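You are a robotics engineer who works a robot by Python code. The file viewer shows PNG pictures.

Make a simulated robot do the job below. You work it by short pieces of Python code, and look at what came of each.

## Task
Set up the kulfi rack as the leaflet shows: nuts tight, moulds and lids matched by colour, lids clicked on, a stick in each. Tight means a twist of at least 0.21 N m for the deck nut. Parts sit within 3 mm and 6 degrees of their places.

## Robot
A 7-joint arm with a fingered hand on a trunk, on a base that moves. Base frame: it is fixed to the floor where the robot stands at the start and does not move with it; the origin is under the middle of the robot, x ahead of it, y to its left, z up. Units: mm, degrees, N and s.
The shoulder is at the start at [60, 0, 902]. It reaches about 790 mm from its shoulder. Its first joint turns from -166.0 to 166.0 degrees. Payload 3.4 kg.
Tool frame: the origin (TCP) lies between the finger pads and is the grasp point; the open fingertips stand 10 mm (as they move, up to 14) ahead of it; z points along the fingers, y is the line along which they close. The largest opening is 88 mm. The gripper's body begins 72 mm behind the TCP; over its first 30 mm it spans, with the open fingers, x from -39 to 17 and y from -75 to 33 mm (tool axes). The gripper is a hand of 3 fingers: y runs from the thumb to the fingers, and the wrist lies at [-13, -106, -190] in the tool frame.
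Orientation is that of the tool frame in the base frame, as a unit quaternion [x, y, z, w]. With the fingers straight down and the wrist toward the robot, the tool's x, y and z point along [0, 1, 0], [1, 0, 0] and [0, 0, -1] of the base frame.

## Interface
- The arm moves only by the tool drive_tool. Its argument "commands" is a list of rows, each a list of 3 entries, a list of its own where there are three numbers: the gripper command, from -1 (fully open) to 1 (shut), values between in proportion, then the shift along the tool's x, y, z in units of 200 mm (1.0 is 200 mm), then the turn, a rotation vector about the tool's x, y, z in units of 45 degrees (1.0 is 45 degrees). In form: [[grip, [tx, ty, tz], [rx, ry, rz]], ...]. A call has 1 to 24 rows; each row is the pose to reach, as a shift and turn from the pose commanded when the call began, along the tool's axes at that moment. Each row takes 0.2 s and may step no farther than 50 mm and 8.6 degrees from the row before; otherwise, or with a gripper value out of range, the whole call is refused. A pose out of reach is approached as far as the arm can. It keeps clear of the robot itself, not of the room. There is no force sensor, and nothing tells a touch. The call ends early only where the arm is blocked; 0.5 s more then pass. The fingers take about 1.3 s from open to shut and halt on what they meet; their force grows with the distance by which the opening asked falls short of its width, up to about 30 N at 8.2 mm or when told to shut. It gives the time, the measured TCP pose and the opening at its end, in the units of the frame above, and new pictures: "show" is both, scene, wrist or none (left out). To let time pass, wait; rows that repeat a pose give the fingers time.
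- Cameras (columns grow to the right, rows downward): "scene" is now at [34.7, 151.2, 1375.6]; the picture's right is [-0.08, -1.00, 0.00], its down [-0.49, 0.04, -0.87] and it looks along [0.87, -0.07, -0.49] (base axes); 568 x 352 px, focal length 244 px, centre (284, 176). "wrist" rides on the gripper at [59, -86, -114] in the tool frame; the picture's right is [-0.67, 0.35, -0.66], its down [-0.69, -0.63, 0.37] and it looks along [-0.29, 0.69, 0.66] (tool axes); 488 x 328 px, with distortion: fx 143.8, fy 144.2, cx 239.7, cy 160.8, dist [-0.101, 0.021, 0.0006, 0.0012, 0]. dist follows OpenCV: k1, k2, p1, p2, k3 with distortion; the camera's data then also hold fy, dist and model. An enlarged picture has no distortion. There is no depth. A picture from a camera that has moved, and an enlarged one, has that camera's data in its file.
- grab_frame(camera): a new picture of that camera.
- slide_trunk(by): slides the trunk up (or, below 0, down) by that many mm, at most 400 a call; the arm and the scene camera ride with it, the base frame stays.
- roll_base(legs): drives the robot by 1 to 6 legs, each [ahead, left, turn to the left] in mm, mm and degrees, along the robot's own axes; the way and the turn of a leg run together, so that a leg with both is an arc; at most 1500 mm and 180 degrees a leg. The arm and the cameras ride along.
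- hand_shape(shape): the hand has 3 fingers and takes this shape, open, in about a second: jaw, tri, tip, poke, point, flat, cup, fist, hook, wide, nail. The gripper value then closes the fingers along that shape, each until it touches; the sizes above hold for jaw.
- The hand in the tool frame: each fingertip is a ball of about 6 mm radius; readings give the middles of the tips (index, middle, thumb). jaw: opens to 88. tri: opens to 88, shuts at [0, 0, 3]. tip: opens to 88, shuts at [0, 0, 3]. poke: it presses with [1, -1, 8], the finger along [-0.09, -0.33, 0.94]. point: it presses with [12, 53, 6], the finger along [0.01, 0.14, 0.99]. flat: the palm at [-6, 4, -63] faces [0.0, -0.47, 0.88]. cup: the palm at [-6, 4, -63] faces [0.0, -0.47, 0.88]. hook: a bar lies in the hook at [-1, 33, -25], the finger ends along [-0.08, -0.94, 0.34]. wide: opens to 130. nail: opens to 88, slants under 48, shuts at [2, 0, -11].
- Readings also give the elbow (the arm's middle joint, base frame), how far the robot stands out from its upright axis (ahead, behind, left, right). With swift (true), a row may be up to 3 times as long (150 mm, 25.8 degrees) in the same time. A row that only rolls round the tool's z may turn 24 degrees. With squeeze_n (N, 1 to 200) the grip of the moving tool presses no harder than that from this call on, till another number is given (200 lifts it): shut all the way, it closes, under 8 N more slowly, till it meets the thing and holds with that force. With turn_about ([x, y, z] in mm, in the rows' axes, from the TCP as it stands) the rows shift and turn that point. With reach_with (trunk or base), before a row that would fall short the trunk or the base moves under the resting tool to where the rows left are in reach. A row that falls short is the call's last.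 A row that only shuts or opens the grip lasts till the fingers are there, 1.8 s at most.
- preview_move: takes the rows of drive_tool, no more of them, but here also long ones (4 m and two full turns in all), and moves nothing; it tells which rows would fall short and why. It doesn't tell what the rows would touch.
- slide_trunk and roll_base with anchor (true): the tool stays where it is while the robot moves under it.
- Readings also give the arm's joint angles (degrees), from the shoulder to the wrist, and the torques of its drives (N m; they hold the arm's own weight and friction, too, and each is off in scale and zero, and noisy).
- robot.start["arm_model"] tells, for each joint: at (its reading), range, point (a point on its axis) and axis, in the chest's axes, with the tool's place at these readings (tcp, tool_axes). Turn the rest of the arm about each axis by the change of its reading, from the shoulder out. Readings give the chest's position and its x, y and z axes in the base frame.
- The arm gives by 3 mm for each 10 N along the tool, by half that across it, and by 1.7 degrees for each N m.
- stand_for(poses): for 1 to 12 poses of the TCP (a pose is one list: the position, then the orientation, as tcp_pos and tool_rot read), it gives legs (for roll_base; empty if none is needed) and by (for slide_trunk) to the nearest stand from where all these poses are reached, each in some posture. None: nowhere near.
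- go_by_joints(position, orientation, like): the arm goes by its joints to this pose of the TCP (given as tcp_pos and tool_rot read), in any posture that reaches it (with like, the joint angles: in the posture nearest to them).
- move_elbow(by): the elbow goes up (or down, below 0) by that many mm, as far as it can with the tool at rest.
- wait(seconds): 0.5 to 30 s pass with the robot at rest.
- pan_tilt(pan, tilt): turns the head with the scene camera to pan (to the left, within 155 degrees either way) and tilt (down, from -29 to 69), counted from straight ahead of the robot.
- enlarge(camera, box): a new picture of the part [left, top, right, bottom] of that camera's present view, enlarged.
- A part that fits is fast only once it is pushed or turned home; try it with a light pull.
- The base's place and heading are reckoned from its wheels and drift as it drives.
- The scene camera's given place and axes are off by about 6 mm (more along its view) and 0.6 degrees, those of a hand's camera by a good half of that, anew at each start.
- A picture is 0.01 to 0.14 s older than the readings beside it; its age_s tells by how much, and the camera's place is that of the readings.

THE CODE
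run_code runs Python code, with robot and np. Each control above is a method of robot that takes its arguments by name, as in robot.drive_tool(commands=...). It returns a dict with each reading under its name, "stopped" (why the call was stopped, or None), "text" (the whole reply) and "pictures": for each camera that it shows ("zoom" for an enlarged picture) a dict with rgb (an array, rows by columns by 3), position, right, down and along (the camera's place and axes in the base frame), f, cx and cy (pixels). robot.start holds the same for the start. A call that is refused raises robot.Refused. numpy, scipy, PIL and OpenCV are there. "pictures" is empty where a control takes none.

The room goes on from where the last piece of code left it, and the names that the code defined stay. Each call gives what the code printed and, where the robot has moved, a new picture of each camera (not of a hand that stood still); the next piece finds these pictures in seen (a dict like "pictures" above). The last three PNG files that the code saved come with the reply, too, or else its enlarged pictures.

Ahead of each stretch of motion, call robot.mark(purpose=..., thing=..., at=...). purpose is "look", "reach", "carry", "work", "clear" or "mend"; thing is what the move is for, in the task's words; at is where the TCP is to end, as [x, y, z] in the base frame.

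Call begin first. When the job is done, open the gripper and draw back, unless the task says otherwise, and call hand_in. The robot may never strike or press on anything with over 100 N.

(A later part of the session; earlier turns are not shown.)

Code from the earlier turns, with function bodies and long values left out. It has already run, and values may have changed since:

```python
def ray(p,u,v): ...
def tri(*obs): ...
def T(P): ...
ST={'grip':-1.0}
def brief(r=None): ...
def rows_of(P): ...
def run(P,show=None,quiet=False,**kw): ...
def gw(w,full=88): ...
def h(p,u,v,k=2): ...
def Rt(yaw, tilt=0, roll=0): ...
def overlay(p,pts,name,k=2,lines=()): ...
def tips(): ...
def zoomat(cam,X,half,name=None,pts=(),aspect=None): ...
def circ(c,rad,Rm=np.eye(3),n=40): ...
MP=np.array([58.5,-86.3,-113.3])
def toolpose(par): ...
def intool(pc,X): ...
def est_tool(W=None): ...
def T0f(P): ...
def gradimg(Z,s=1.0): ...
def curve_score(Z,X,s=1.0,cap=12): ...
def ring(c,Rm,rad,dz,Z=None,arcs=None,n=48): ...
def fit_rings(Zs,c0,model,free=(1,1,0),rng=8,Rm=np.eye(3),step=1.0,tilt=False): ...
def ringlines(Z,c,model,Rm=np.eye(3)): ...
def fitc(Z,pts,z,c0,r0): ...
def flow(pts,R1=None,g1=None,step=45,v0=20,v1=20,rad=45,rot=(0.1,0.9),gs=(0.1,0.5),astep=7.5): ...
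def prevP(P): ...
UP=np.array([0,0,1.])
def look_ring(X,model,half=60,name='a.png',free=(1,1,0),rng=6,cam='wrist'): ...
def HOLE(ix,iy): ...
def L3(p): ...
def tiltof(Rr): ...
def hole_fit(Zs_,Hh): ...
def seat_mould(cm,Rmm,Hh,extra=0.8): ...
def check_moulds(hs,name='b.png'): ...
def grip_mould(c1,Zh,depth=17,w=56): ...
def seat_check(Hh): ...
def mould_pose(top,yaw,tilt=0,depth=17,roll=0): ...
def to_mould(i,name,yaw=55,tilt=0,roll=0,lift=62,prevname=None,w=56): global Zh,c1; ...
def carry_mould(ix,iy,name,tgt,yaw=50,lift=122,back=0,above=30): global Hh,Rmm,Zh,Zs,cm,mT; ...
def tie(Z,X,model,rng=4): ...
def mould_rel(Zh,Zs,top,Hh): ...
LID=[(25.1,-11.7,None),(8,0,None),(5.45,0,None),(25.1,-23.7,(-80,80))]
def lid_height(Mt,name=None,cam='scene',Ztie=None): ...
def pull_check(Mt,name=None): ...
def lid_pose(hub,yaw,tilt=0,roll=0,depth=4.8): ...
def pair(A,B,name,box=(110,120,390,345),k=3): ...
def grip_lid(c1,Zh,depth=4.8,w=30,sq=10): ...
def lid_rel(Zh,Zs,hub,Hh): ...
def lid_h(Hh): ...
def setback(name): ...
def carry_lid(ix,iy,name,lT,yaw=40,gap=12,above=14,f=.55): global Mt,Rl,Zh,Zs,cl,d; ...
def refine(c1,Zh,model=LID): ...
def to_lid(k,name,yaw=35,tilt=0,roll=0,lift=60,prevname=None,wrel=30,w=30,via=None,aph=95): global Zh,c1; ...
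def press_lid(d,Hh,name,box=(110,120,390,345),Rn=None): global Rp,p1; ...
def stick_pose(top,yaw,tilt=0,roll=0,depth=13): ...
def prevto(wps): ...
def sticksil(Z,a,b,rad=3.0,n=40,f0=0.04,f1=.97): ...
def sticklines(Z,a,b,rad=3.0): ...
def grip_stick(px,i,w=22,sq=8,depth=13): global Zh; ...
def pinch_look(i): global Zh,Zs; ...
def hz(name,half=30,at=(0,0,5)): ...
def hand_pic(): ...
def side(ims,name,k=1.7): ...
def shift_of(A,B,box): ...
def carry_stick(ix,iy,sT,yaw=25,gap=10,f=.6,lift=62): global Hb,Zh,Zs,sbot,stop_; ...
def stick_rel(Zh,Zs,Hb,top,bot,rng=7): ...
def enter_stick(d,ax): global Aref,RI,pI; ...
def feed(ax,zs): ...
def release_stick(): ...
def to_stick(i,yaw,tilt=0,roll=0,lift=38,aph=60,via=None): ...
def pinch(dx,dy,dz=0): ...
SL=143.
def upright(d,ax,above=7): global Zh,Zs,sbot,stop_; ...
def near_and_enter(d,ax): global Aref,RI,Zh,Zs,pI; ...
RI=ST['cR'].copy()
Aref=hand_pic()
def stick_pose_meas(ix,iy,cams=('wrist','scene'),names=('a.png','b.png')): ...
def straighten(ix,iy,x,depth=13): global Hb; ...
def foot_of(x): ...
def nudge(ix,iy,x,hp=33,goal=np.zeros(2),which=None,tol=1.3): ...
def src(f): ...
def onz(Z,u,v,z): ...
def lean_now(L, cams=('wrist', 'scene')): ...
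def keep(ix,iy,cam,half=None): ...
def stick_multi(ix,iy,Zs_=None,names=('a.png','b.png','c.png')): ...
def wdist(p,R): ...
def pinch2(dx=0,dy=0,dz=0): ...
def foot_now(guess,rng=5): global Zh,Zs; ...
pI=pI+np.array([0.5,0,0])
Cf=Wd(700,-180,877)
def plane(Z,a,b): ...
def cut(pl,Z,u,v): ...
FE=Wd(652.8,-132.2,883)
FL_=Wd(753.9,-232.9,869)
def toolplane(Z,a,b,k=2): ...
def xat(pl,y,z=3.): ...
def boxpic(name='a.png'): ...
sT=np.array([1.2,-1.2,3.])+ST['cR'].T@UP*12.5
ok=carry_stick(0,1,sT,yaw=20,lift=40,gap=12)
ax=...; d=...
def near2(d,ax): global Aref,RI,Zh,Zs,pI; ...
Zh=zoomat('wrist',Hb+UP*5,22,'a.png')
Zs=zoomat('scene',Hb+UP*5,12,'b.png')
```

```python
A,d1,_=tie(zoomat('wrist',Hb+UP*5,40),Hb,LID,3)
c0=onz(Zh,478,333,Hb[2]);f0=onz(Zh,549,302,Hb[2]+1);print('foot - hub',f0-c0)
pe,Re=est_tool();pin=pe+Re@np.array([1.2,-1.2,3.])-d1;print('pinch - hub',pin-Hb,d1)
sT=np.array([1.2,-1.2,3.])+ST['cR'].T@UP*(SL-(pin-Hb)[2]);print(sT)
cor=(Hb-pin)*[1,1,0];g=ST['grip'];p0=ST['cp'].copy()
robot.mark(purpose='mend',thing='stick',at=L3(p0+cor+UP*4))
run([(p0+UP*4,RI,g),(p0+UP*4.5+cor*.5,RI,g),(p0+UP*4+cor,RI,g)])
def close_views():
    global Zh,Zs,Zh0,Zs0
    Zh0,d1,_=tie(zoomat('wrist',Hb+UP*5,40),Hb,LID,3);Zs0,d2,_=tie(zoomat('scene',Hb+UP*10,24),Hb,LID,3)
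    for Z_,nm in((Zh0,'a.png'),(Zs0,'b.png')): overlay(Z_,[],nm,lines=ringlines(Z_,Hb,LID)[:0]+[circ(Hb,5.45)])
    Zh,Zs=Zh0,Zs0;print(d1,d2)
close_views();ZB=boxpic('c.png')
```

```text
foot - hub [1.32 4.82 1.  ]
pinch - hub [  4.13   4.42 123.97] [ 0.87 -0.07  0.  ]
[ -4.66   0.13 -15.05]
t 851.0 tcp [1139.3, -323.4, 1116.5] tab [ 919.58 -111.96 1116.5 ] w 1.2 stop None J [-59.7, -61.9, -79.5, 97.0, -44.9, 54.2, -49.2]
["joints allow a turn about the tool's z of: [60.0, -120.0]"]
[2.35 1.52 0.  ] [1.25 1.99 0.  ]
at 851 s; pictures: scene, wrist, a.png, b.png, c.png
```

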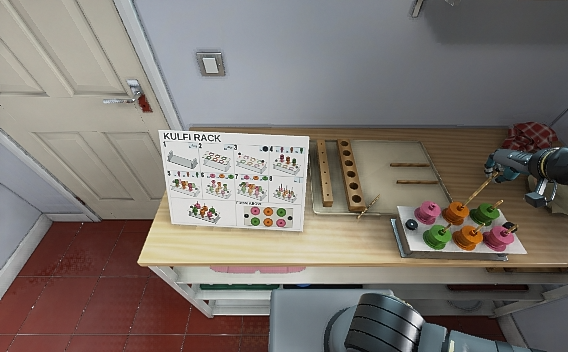

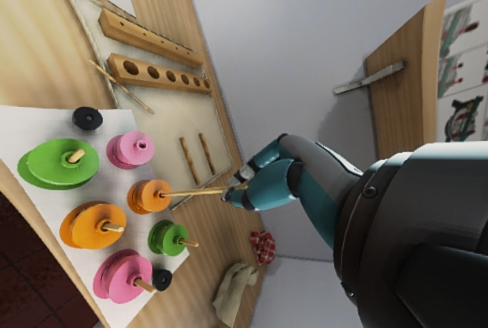

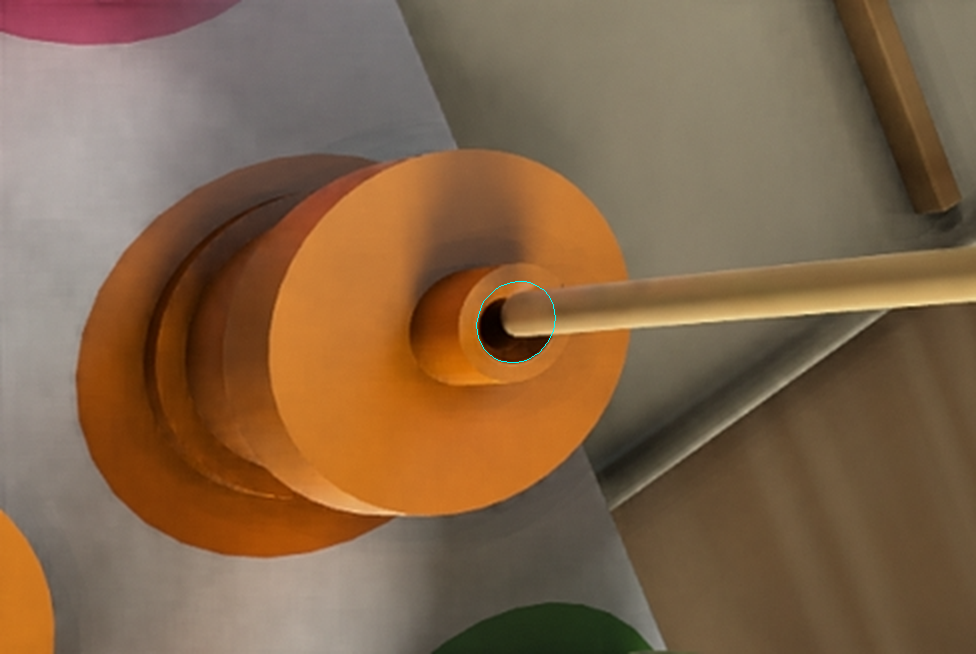

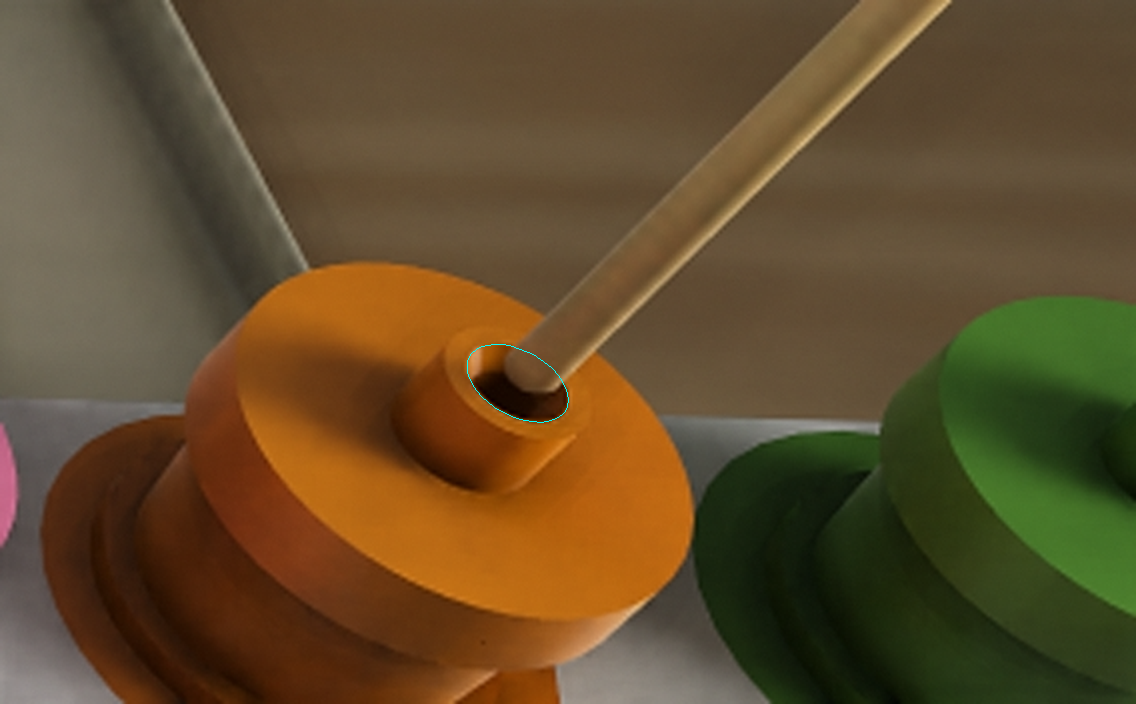

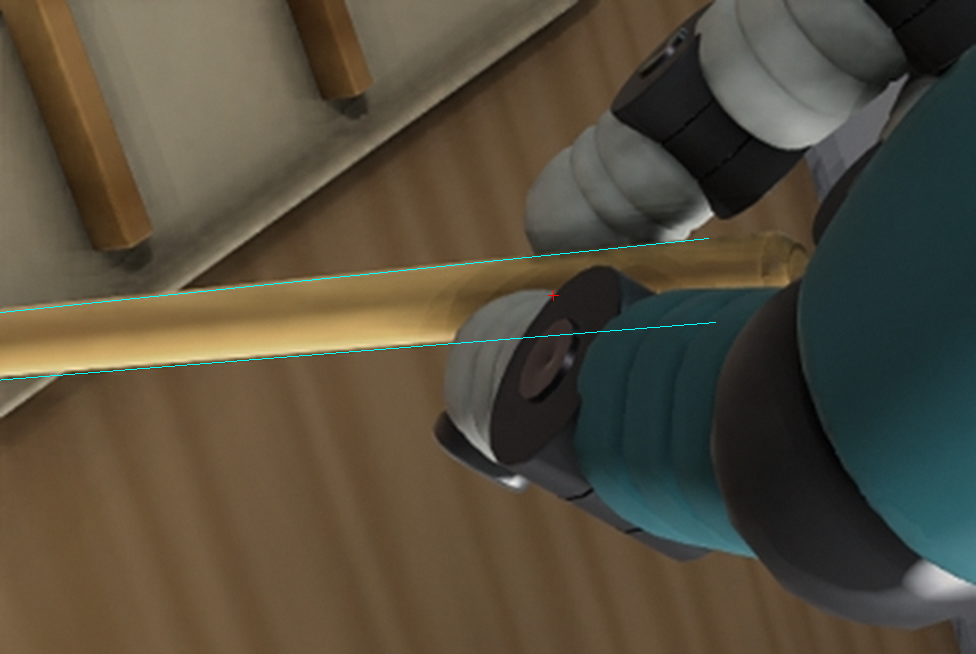

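```python
X,e=tri(h(Zh,524,314),h(Zs,534,370));print(X-Hb,e,onz(Zh,524,314,Hb[2]+4)-Hb,onz(Zs,534,370,Hb[2]+4)-Hb)
f=((onz(Zh,524,314,Hb[2]+4)+onz(Zs,534,370,Hb[2]+4))/2-Hb)
if np.hypot(*f[:2])<2:
    Aref=hand_pic();g=ST['grip'];pI=ST['cp']-f*[.7,.7,1]
    robot.mark(purpose='work',thing='stick',at=L3(pI-UP*105))
    run([(pI+UP*1,RI,g),(pI-UP*3,RI,g),(pI-UP*8,RI,g)])
    close_views();ZB=boxpic('c.png')
```

```text
[-1.93 -1.12  5.02] [0.0, 0.0] [-1.58 -0.67  4.  ] [-0.91 -0.61  4.  ]
t 852.0 tcp [1139.6, -324.9, 1103.3] tab [ 920.16 -110.55 1103.3 ] w 1.2 stop None J [-59.7, -62.6, -80.8, 98.0, -45.5, 52.8, -49.4]
["joints allow a turn about the tool's z of: [60.0, -130.0]"]
[2.44 1.63 0.  ] [1.   2.06 0.  ]
at 852 s; pictures: scene, wrist, a.png, b.png, c.png
```

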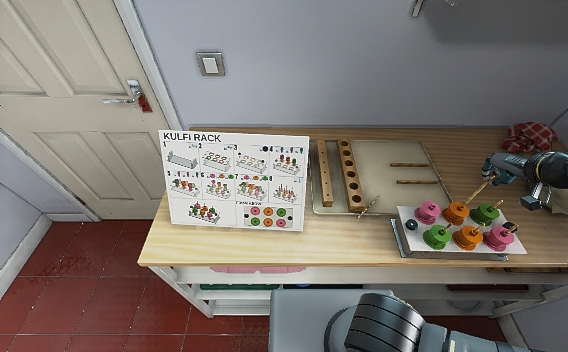

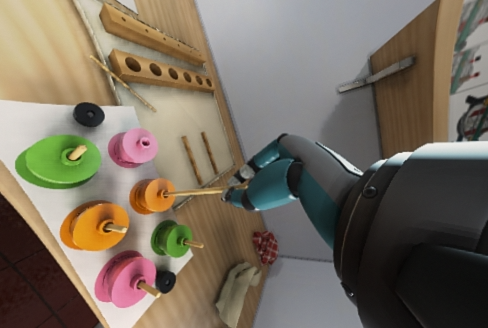

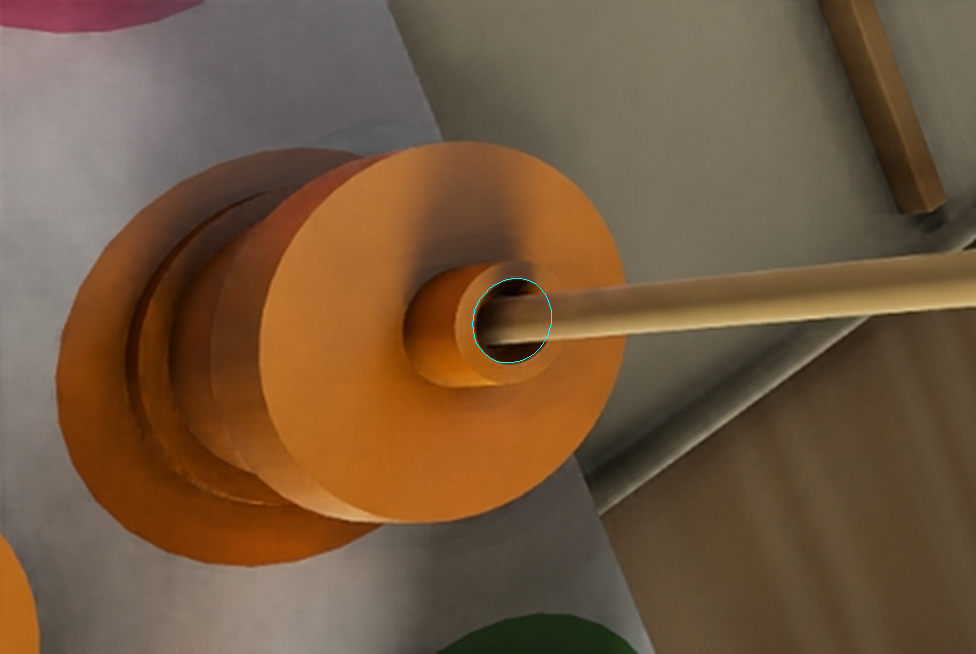

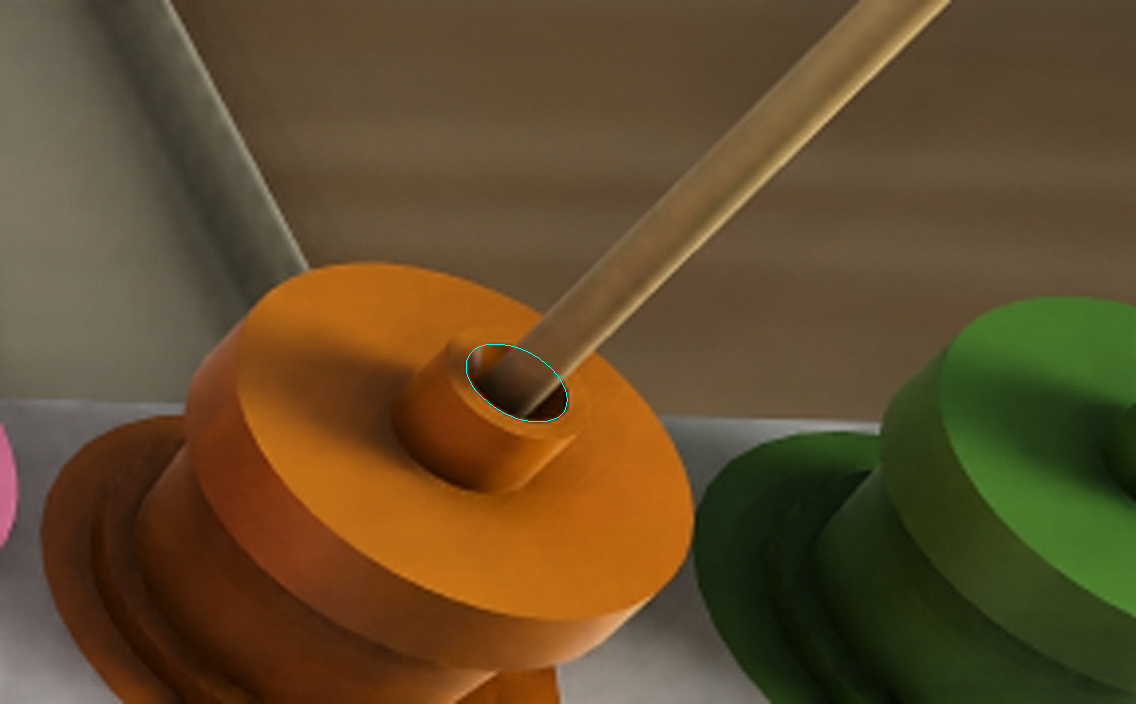

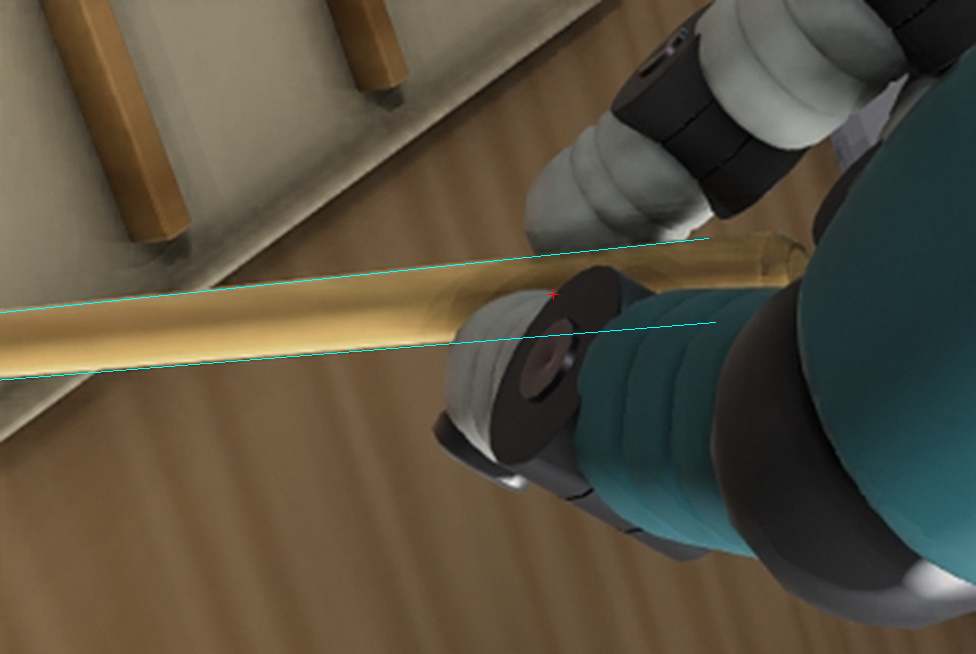

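```python
g=ST['grip']
run([(pI-UP*z,RI,g) for z in (16,30,46,60,68)],quiet=True);print(ST['r']['fingertips'],ST['r']['tcp_pos'])
xl=lean_now(40);ZB=boxpic('c.png')
```

```text
[[0.9, 7.7, 4.8], [-6.5, -2.8, -40.2], [-0.6, -8.9, 3.1]] [1139.4, -323.4, 1044.4]
at hub [-0.19  0.78] up [-0.13  1.34] lean [0.1 0.8] score 0.86
at 853 s; pictures: scene, wrist, a.png, b.png, c.png
```

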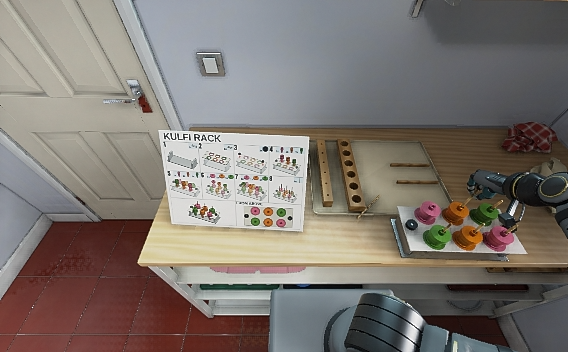

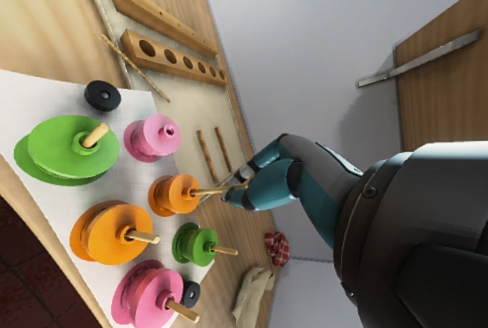

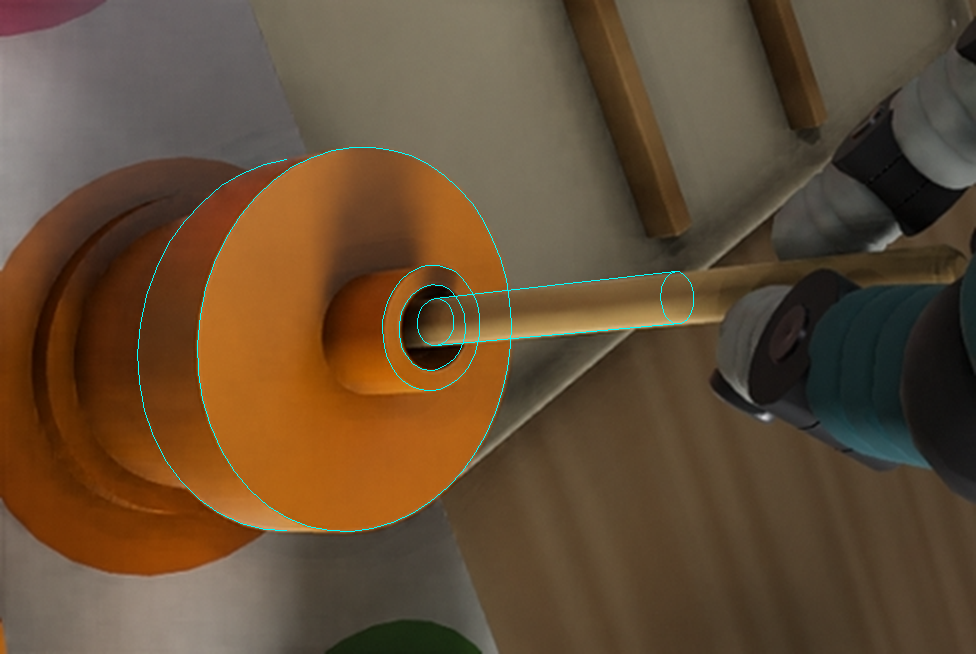

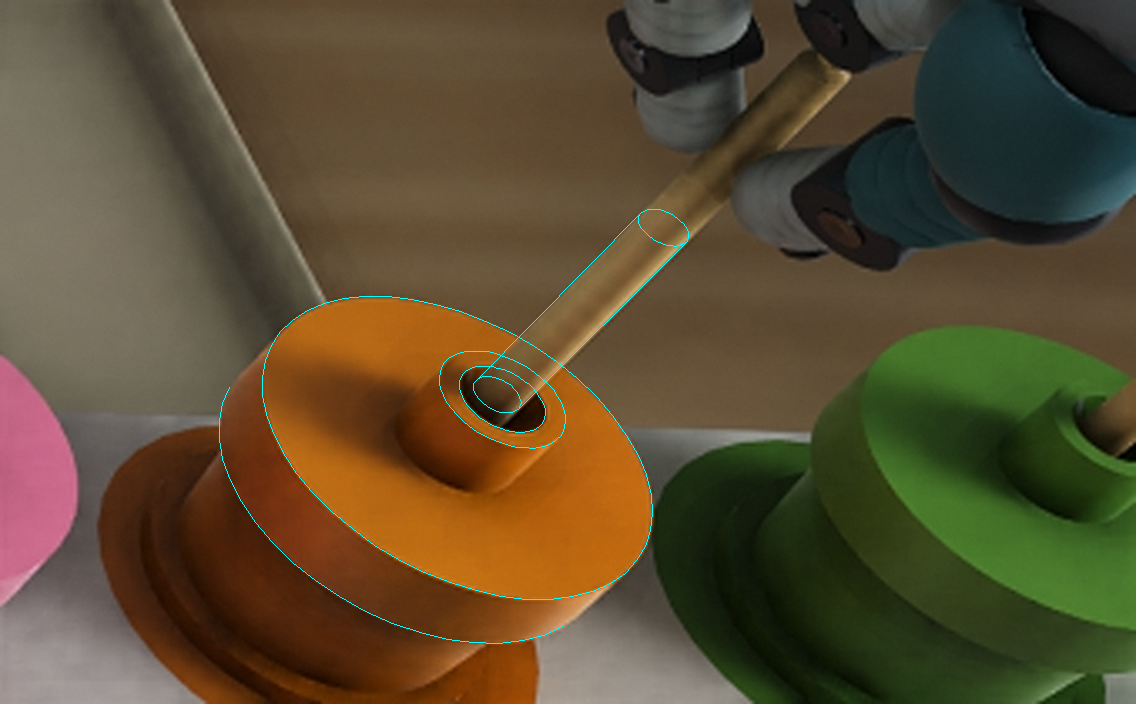

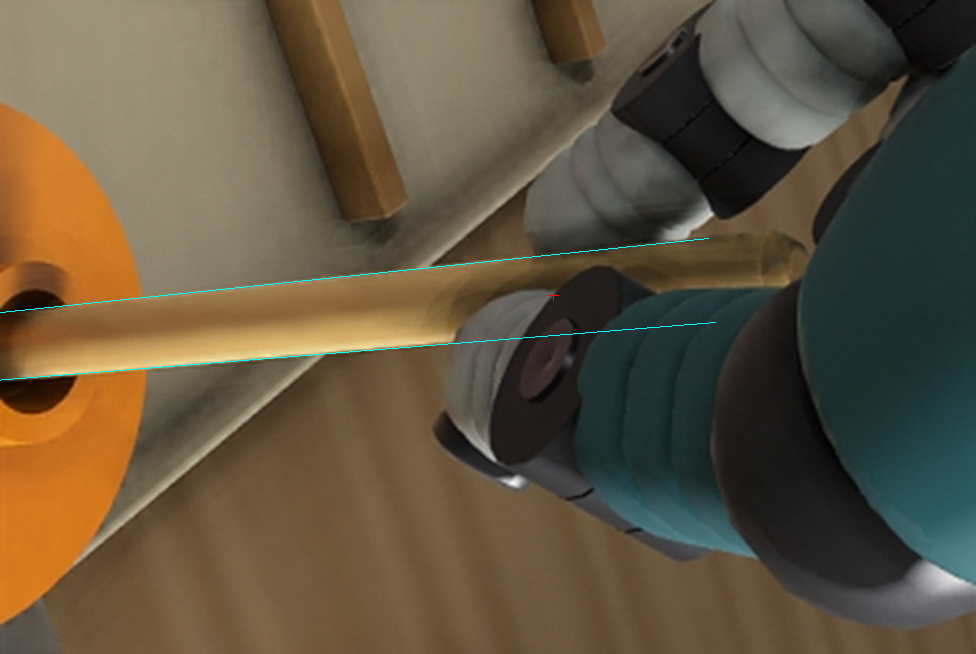

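```python
pI=pI+np.array([0.1,-1.2,0])
run([(pI-UP*z,RI,g) for z in (80,92,100,104)],quiet=True);print(ST['r']['fingertips'],ST['r']['tcp_pos'])
ZB=boxpic('a.png')
Z=tie(zoomat('scene',Hb+UP*15,28),Hb,LID,3)[0];overlay(Z,[],'b.png',lines=sticklines(Z,Hb+UP*38,Hb))
```

```text
[[0.9, 7.7, 4.8], [-6.5, -2.8, -40.2], [-0.6, -8.9, 3.1]] [1139.7, -324.7, 1007.8]
at 855 s; pictures: scene, wrist, a.png, b.png
```

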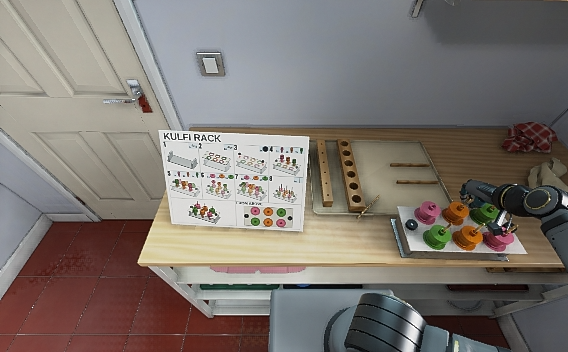

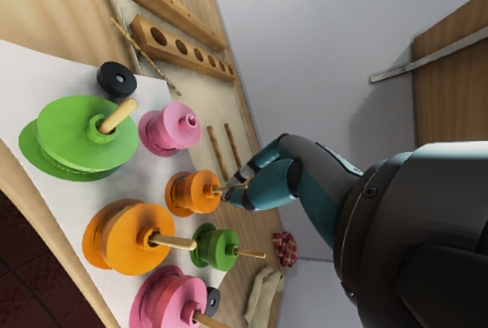

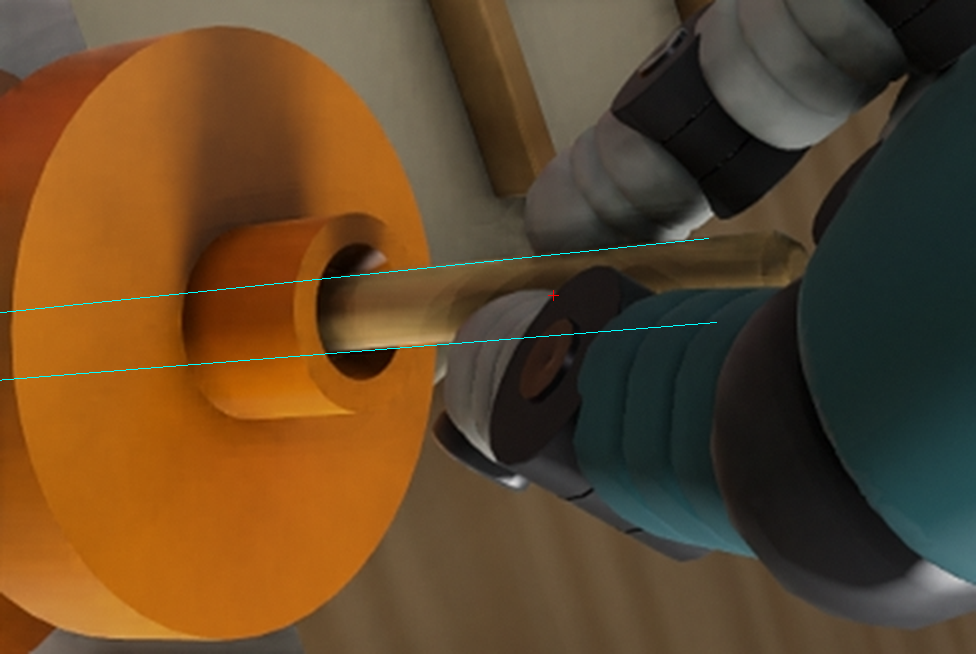

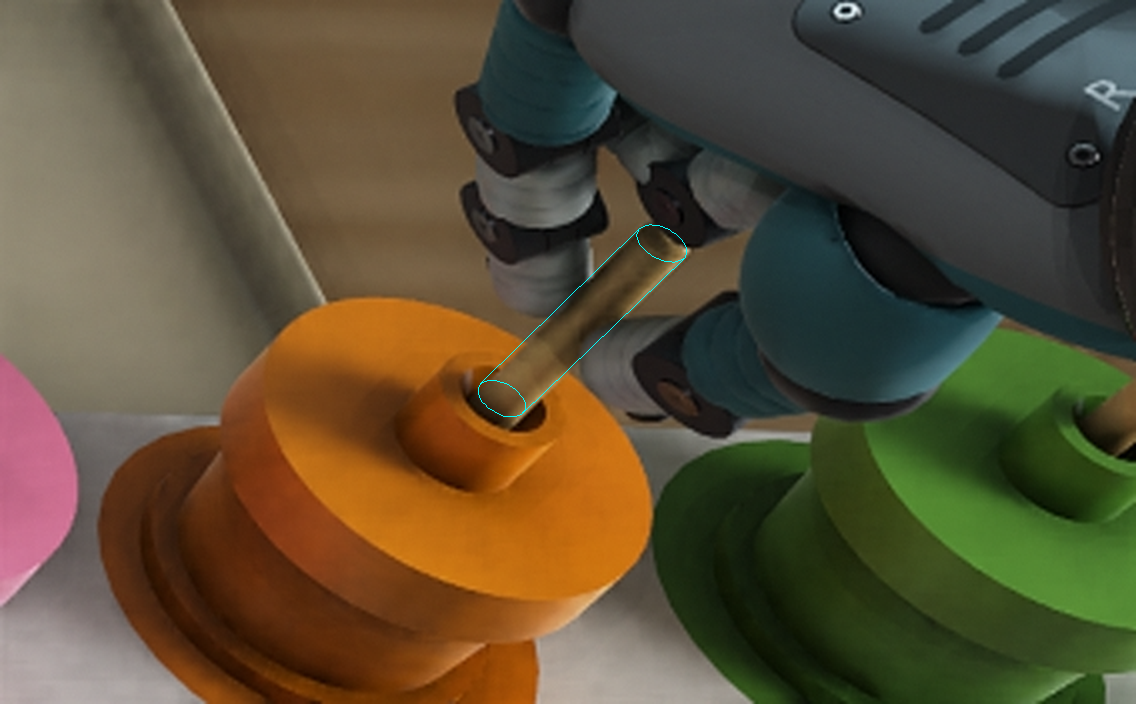

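```python
release_stick()
keep(0,1,'wrist');keep(0,1,'scene');xBM=stick_multi(0,1,names=('a.png',None))
keep(1,1,'wrist');keep(0,-1,'wrist',70);keep(-1,-1,'wrist',75)
xBR=stick_multi(1,1,names=());xFM=stick_multi(0,-1,names=());xFL=stick_multi(-1,-1,names=())
Fs=zoomat('scene',Cf,40);Fw=zoomat('wrist',Cf,55)
for Z_,nm in((Fs,'b.png'),(Fw,'c.png')): overlay(Z_,[FE,FL_],nm)
```

```text
(0, 1) wrist [1.8 1.7 0. ] 0.72
(0, 1) scene [1.2 2.2 0. ] 0.7
(0, 1) at hub [-0.2  0.4] top [ 0.4 -0.4] height 38.6 lean [ 0.9 -1.1] foot [-1.8  2.4] score 0.75
(1, 1) wrist [ 3.7 -1.   0. ] 0.72
(0, -1) wrist [ 2.  -0.3  0. ] 0.77
(-1, -1) wrist [ 1.5 -0.5  0. ] 0.68
(1, 1) at hub [-0.3  0.3] top [ 0.1 -0.3] height 38.9 lean [ 0.5 -1. ] foot [-1.3  2.1] score 0.73
(0, -1) at hub [0.  0.7] top [0.6 2.1] height 39.0 lean [0.9 2.1] foot [-1.6 -3. ] score 0.91
(-1, -1) at hub [ 0.3 -0.2] top [ 0.3 -0.1] height 38.9 lean [0.1 0.1] foot [ 0.  -0.4] score 0.77
at 860 s; pictures: scene, wrist, a.png, b.png, c.png
```

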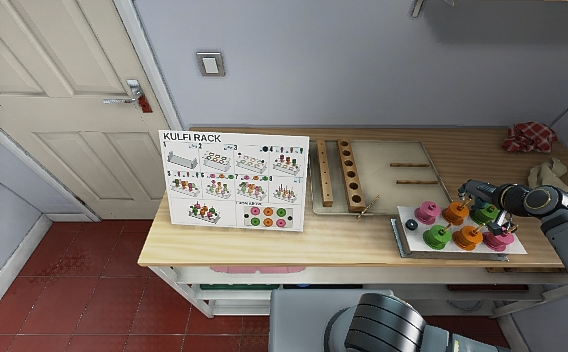

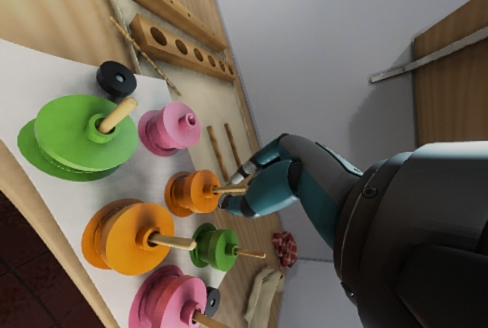

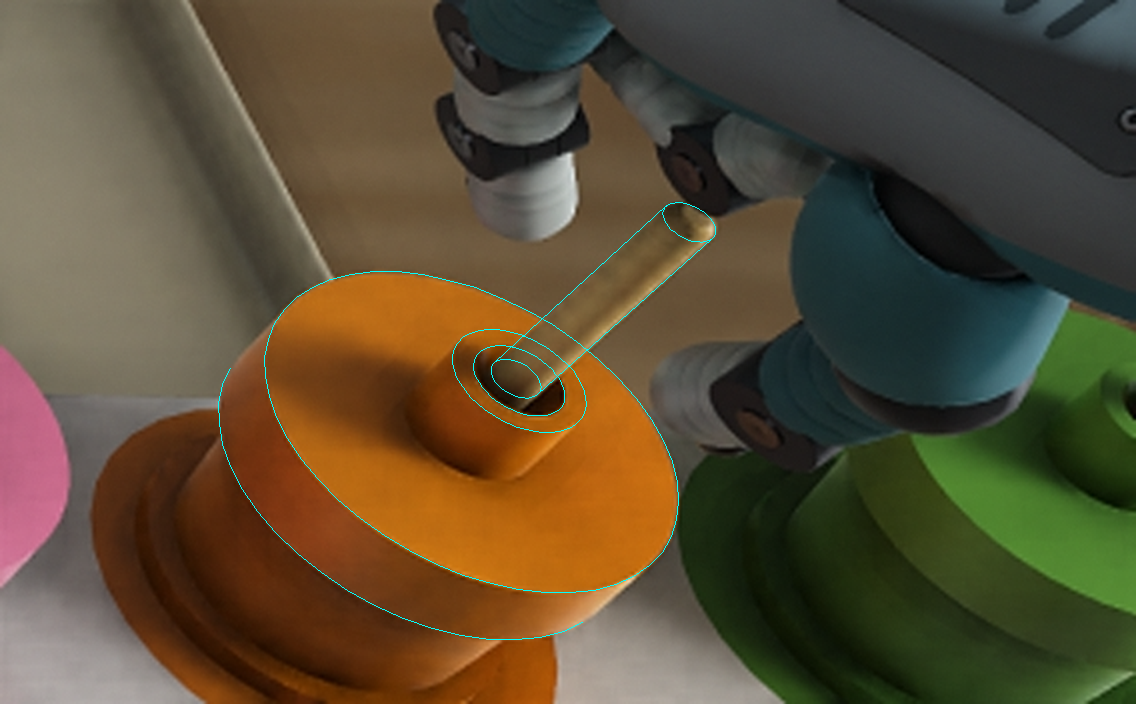

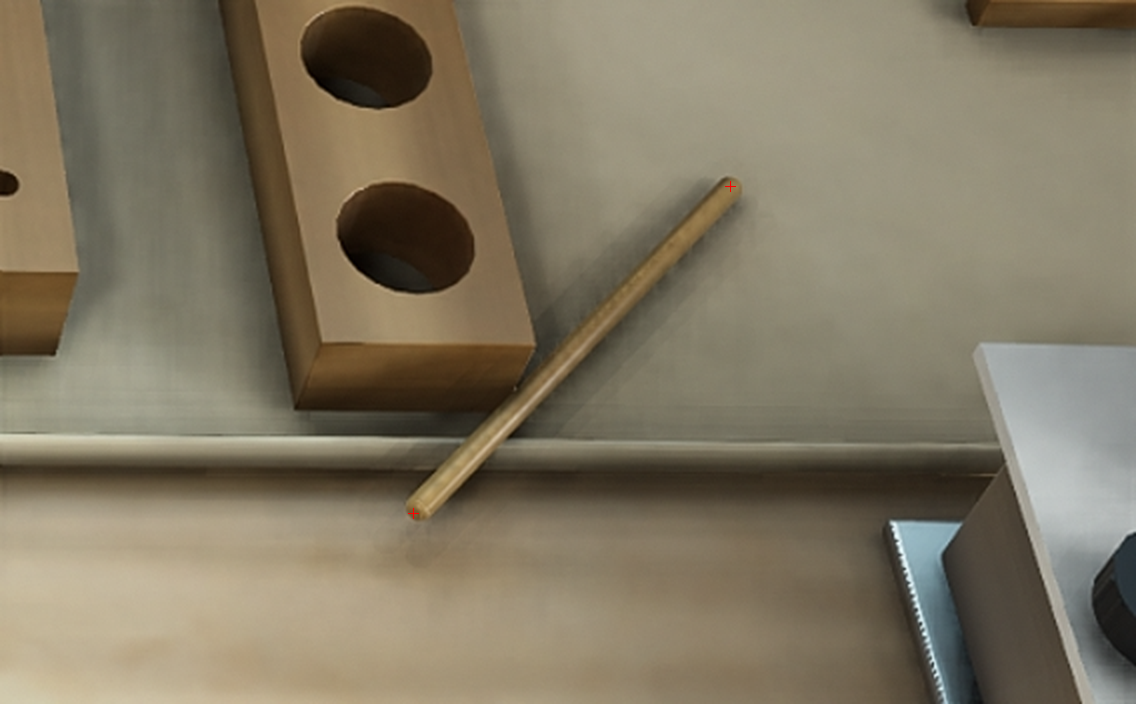

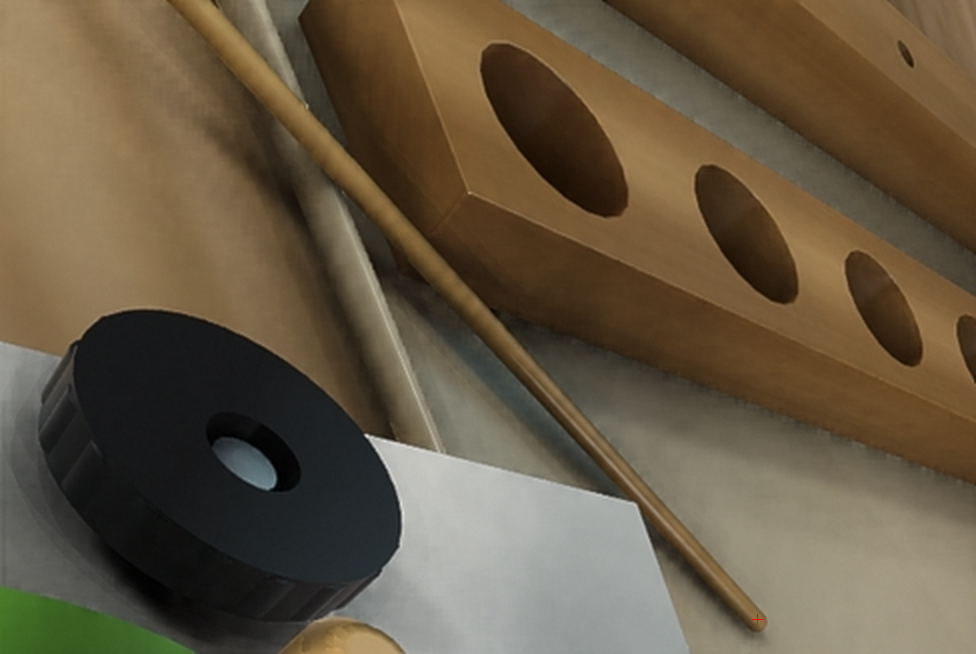

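```python
hd=ST['r']['robot x, y, heading'][2];ch=np.array(ST['r']['chest position']);cx=np.array(ST['r']['chest axes'][0]);SH=ch+60*cx
e0=onz(Fs,416,511,883.0);e1=onz(Fs,731,188,869.0);print(T(e0),T(e1),np.linalg.norm(e0-e1))
FE,FL_=e0,e1;sd=(FL_-FE)/np.linalg.norm(FL_-FE);yawF=np.degrees(np.arctan2(sd[1],sd[0]))+90;print('tool y heading',yawF,yawF-hd)
PC=np.array([1.2,-1.2,2.8])
RF=Rt(yawF,11,-10);GF=FE+sd*10.5;pF=GF-RF@PC
print('wrist',T(pF+RF@np.array([-13,-106,-190.])),wdist(pF,RF),'cam',T(pF+RF@MP),'index',T(pF+RF@np.array([0.5,11.5,3.5])))
p0=ST['cp'].copy();pa=pF+UP*28;top=pa.copy();top[2]=1045
P=flow([p0+UP*48,top,pa],RF,gw(14),v0=14,v1=14,rad=[16,55],rot=(.18,.7),gs=(.3,0))
print(len(P));print(robot.preview_move(commands=rows_of(P+[(pF,RF,gw(14))]))['text'][:300])
FLs=HOLE(-1,-1)+UP*90
for p,R,g in P+[(pF,RF,0)]:
    pts=[p+R@np.array(q) for q in ((-13,-106,-190.),(59,-86,-114.),(-39,-75,-72.),(17,-75,-72),(0,-57,-50.),(-13,-90,-130))]
    print(T(p).round(),[round(min(np.linalg.norm(q-(HOLE(i,j)+UP*90)) for i,j in ((-1,-1),(0,-1),(0,1)))) for q in pts])
```

```text
[ 653.41 -132.91  883.  ] [ 753.91 -232.61  869.  ] 142.25829315879602
tool y heading 123.62874207552315 44.728742075523144
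wrist [ 745.28  -27.45 1050.77] 302.0320290448291 cam [679.31 -12.88 968.2 ] index [ 652.54 -149.76  883.83]
11
every row is in reach
fingertips at the last pose, as now bent (base frame): [[883.0, -232.0, 883.0], [897.0, -254.0, 923.0], [902.0, -257.0, 878.0]]
[ 920. -111. 1029.] [189, 105, 93, 65, 53, 130]
[ 906. -113. 1055.] [214, 124, 112, 92, 77, 154]
[ 863. -118. 1054.] [215, 123, 106, 92, 86, 157]
[ 821. -123. 1052.] [208, 129, 111, 86, 76, 149]
[ 778. -128. 1050.] [203, 139, 101, 92, 82, 145]
[ 735. -133. 1048.] [200, 153, 104, 108, 102, 146]
[ 694. -137. 1038.] [193, 165, 114, 126, 126, 147]
[ 664. -141. 1009.] [174, 169, 118, 138, 143, 138]
[ 661. -141.  967.] [141, 160, 111, 136, 145, 116]
[ 661. -141.  933.] [117, 158, 115, 141, 153, 105]
[ 661. -141.  913.] [106, 160, 121, 148, 161, 103]
[ 661. -141.  885.] [94, 167, 135, 161, 176, 106]
at 860 s; pictures: scene, wrist
```

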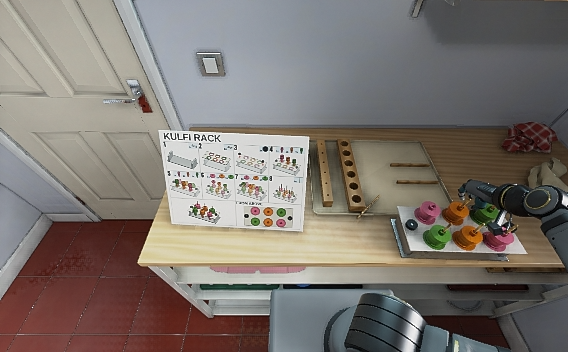

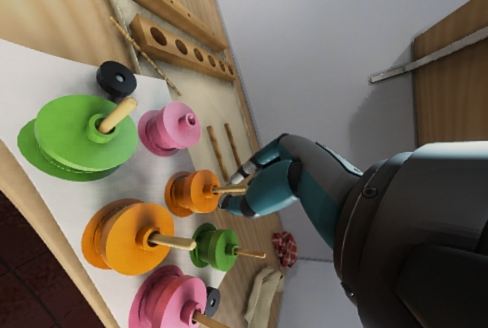

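```python
robot.mark(purpose='mend',thing='stick',at=L3(pF))
run(P);print(ST['r']['fingertips'],ST['cp']-est_tool()[0],T(ST['r']['elbow']))
def fall_look():
    global Zh,Zs
    Zh=zoomat('wrist',GF,34);Zs=zoomat('scene',GF+UP*4,14)
    def ball(Z,c,rad=6):
        v=c-Z['position'];v/=np.linalg.norm(v);a=np.cross(v,UP);a/=np.linalg.norm(a);return circ(c,rad,np.column_stack([a,np.cross(v,a),v]))
    p,R=toolpose(Zh['raw'][2])
    overlay(Zh,[GF,p+R@PC],'a.png',lines=sticklines(Zh,FE,FL_)[:2]);overlay(Zs,[GF],'b.png',lines=sticklines(Zs,FE,FL_)[:2]+[ball(Zs,t) for t in tips()[::2]])
    print('G in tool',intool(Zh,GF))
fall_look()
```

```text
t 862.5 tcp [890.5, -244.6, 911.8] tab [ 660.24 -141.19  911.8 ] w 12.8 stop None J [-73.5, -69.3, -104.1, 132.7, -56.8, 19.5, -46.0]
["joints allow a turn about the tool's z of: [40.0, -180.0]"]
[[-0.3, 12.8, 3.8], [-7.3, -3.5, -38.8], [0.7, -14.7, 1.8]] [1.19 0.4  1.87] [ 819.79  250.25 1201.7 ]
G in tool [ 3.62 -6.3  27.82]
at 863 s; pictures: scene, wrist, a.png, b.png
```

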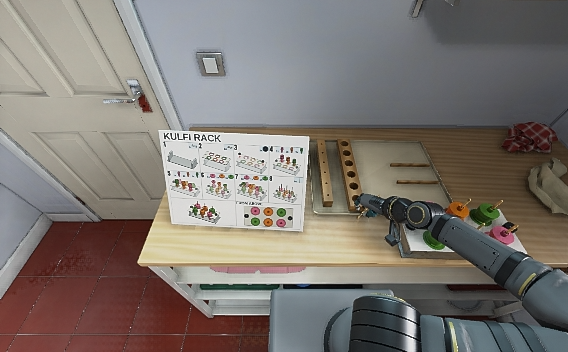

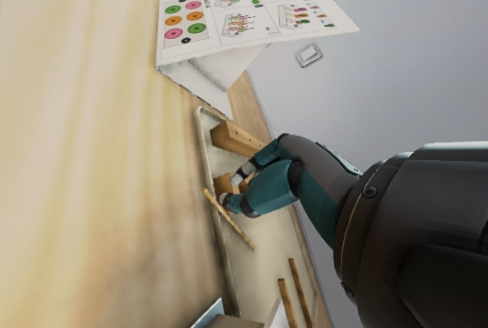

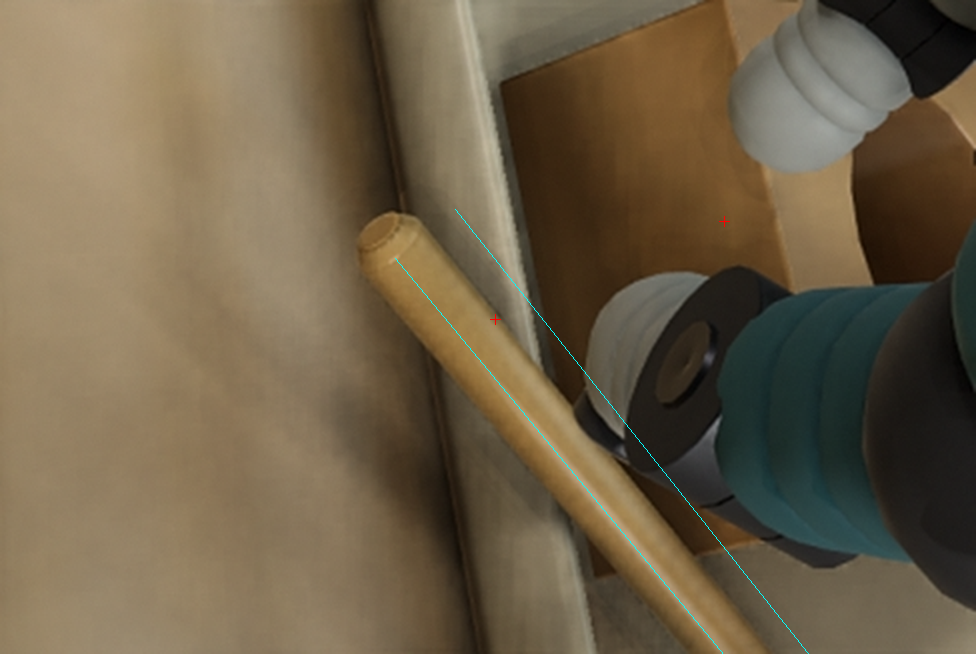

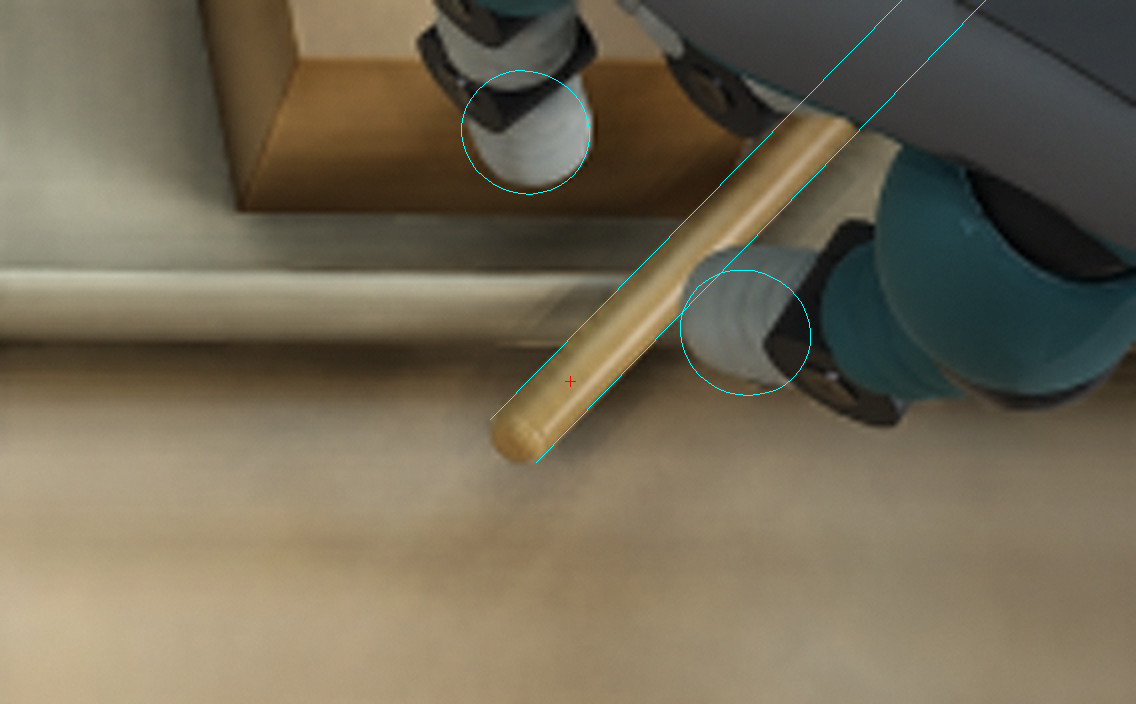

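```python
def fall_rel(wi_end,wi_pt,sc_end,sc_pt,sc_index,sc_thumb,dist=10.5,ym=-0.5):
    p,R=toolpose(Zh['raw'][2]);M=p+R@np.array([1.2,ym,2.8])
    o,d=ray(*h(Zs,*(np.add(sc_index,sc_thumb)/2)));sh=(M-o)-d*((M-o)@d);Z2=dict(Zs);Z2['position']=Zs['position']+sh
    n1,o1=plane(Zh,wi_end,wi_pt);n2,o2=plane(Z2,sc_end,sc_pt);dr=np.cross(n1,n2);dr/=np.linalg.norm(dr);dr*=np.sign(dr@sd)
    E,e=tri(h(Zh,*wi_end),h(Z2,*sc_end))
    E2=np.linalg.solve(np.array([n1,n2,dr]),np.array([n1@o1,n2@o2,dr@E]));G=E2+dr*dist
    print('scene tie',sh.round(1),'end',T(E).round(1),e,'dir in tool',(R.T@dr).round(3),'slope',np.degrees(np.arcsin(dr[2])).round(1),'G in tool',(R.T@(G-p)).round(2),'via end only',(R.T@(E+dr*dist-p)).round(2))
    return R.T@(G-p)
gt=fall_rel((385,236),(726,654),(518,437),(823,118),(533,128),(745,312))
print('move (world)',ST['cR']@(gt-PC))
```

```text
scene tie [-2.6 -1.7 -2.2] end [ 652.5 -132.3  878.9] [0.2, 0.2] dir in tool [-0.96 -0.01  0.29] slope -6.7 G in tool [ 5.39 -6.86 31.56] via end only [ 5.46 -6.82 31.79]
move (world) [  0.73   0.47 -29.59]
at 863 s; pictures: none, as the robot has not moved
```

```python
p0=ST['cp'].copy();R0=ST['cR'].copy();mv=R0@(gt-PC)+UP*0.5
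run([(p0+mv*[1,1,f],R0,gw(10.5)) for f in (.35,.65,.88,1,1)]);print(ST['r']['fingertips'],ST['cp']-est_tool()[0])
FE=FE-UP*2;GF=GF-UP*2;FL_=FL_-UP*2
fall_look()
```

```text
t 863.8 tcp [891.0, -244.3, 883.0] tab [ 660.67 -141.58  883.  ] w 8.3 stop None J [-76.6, -70.6, -110.2, 131.3, -59.7, 15.6, -46.8]
["joints allow a turn about the tool's z of: [50.0, -180.0]"]
[[0.8, 10.7, 4.8], [-7.3, -3.5, -38.8], [0.4, -11.5, 2.2]] [ 0.25 -0.27  0.94]
G in tool [ 2.67 -1.49  2.52]
at 864 s; pictures: scene, wrist, a.png, b.png
```

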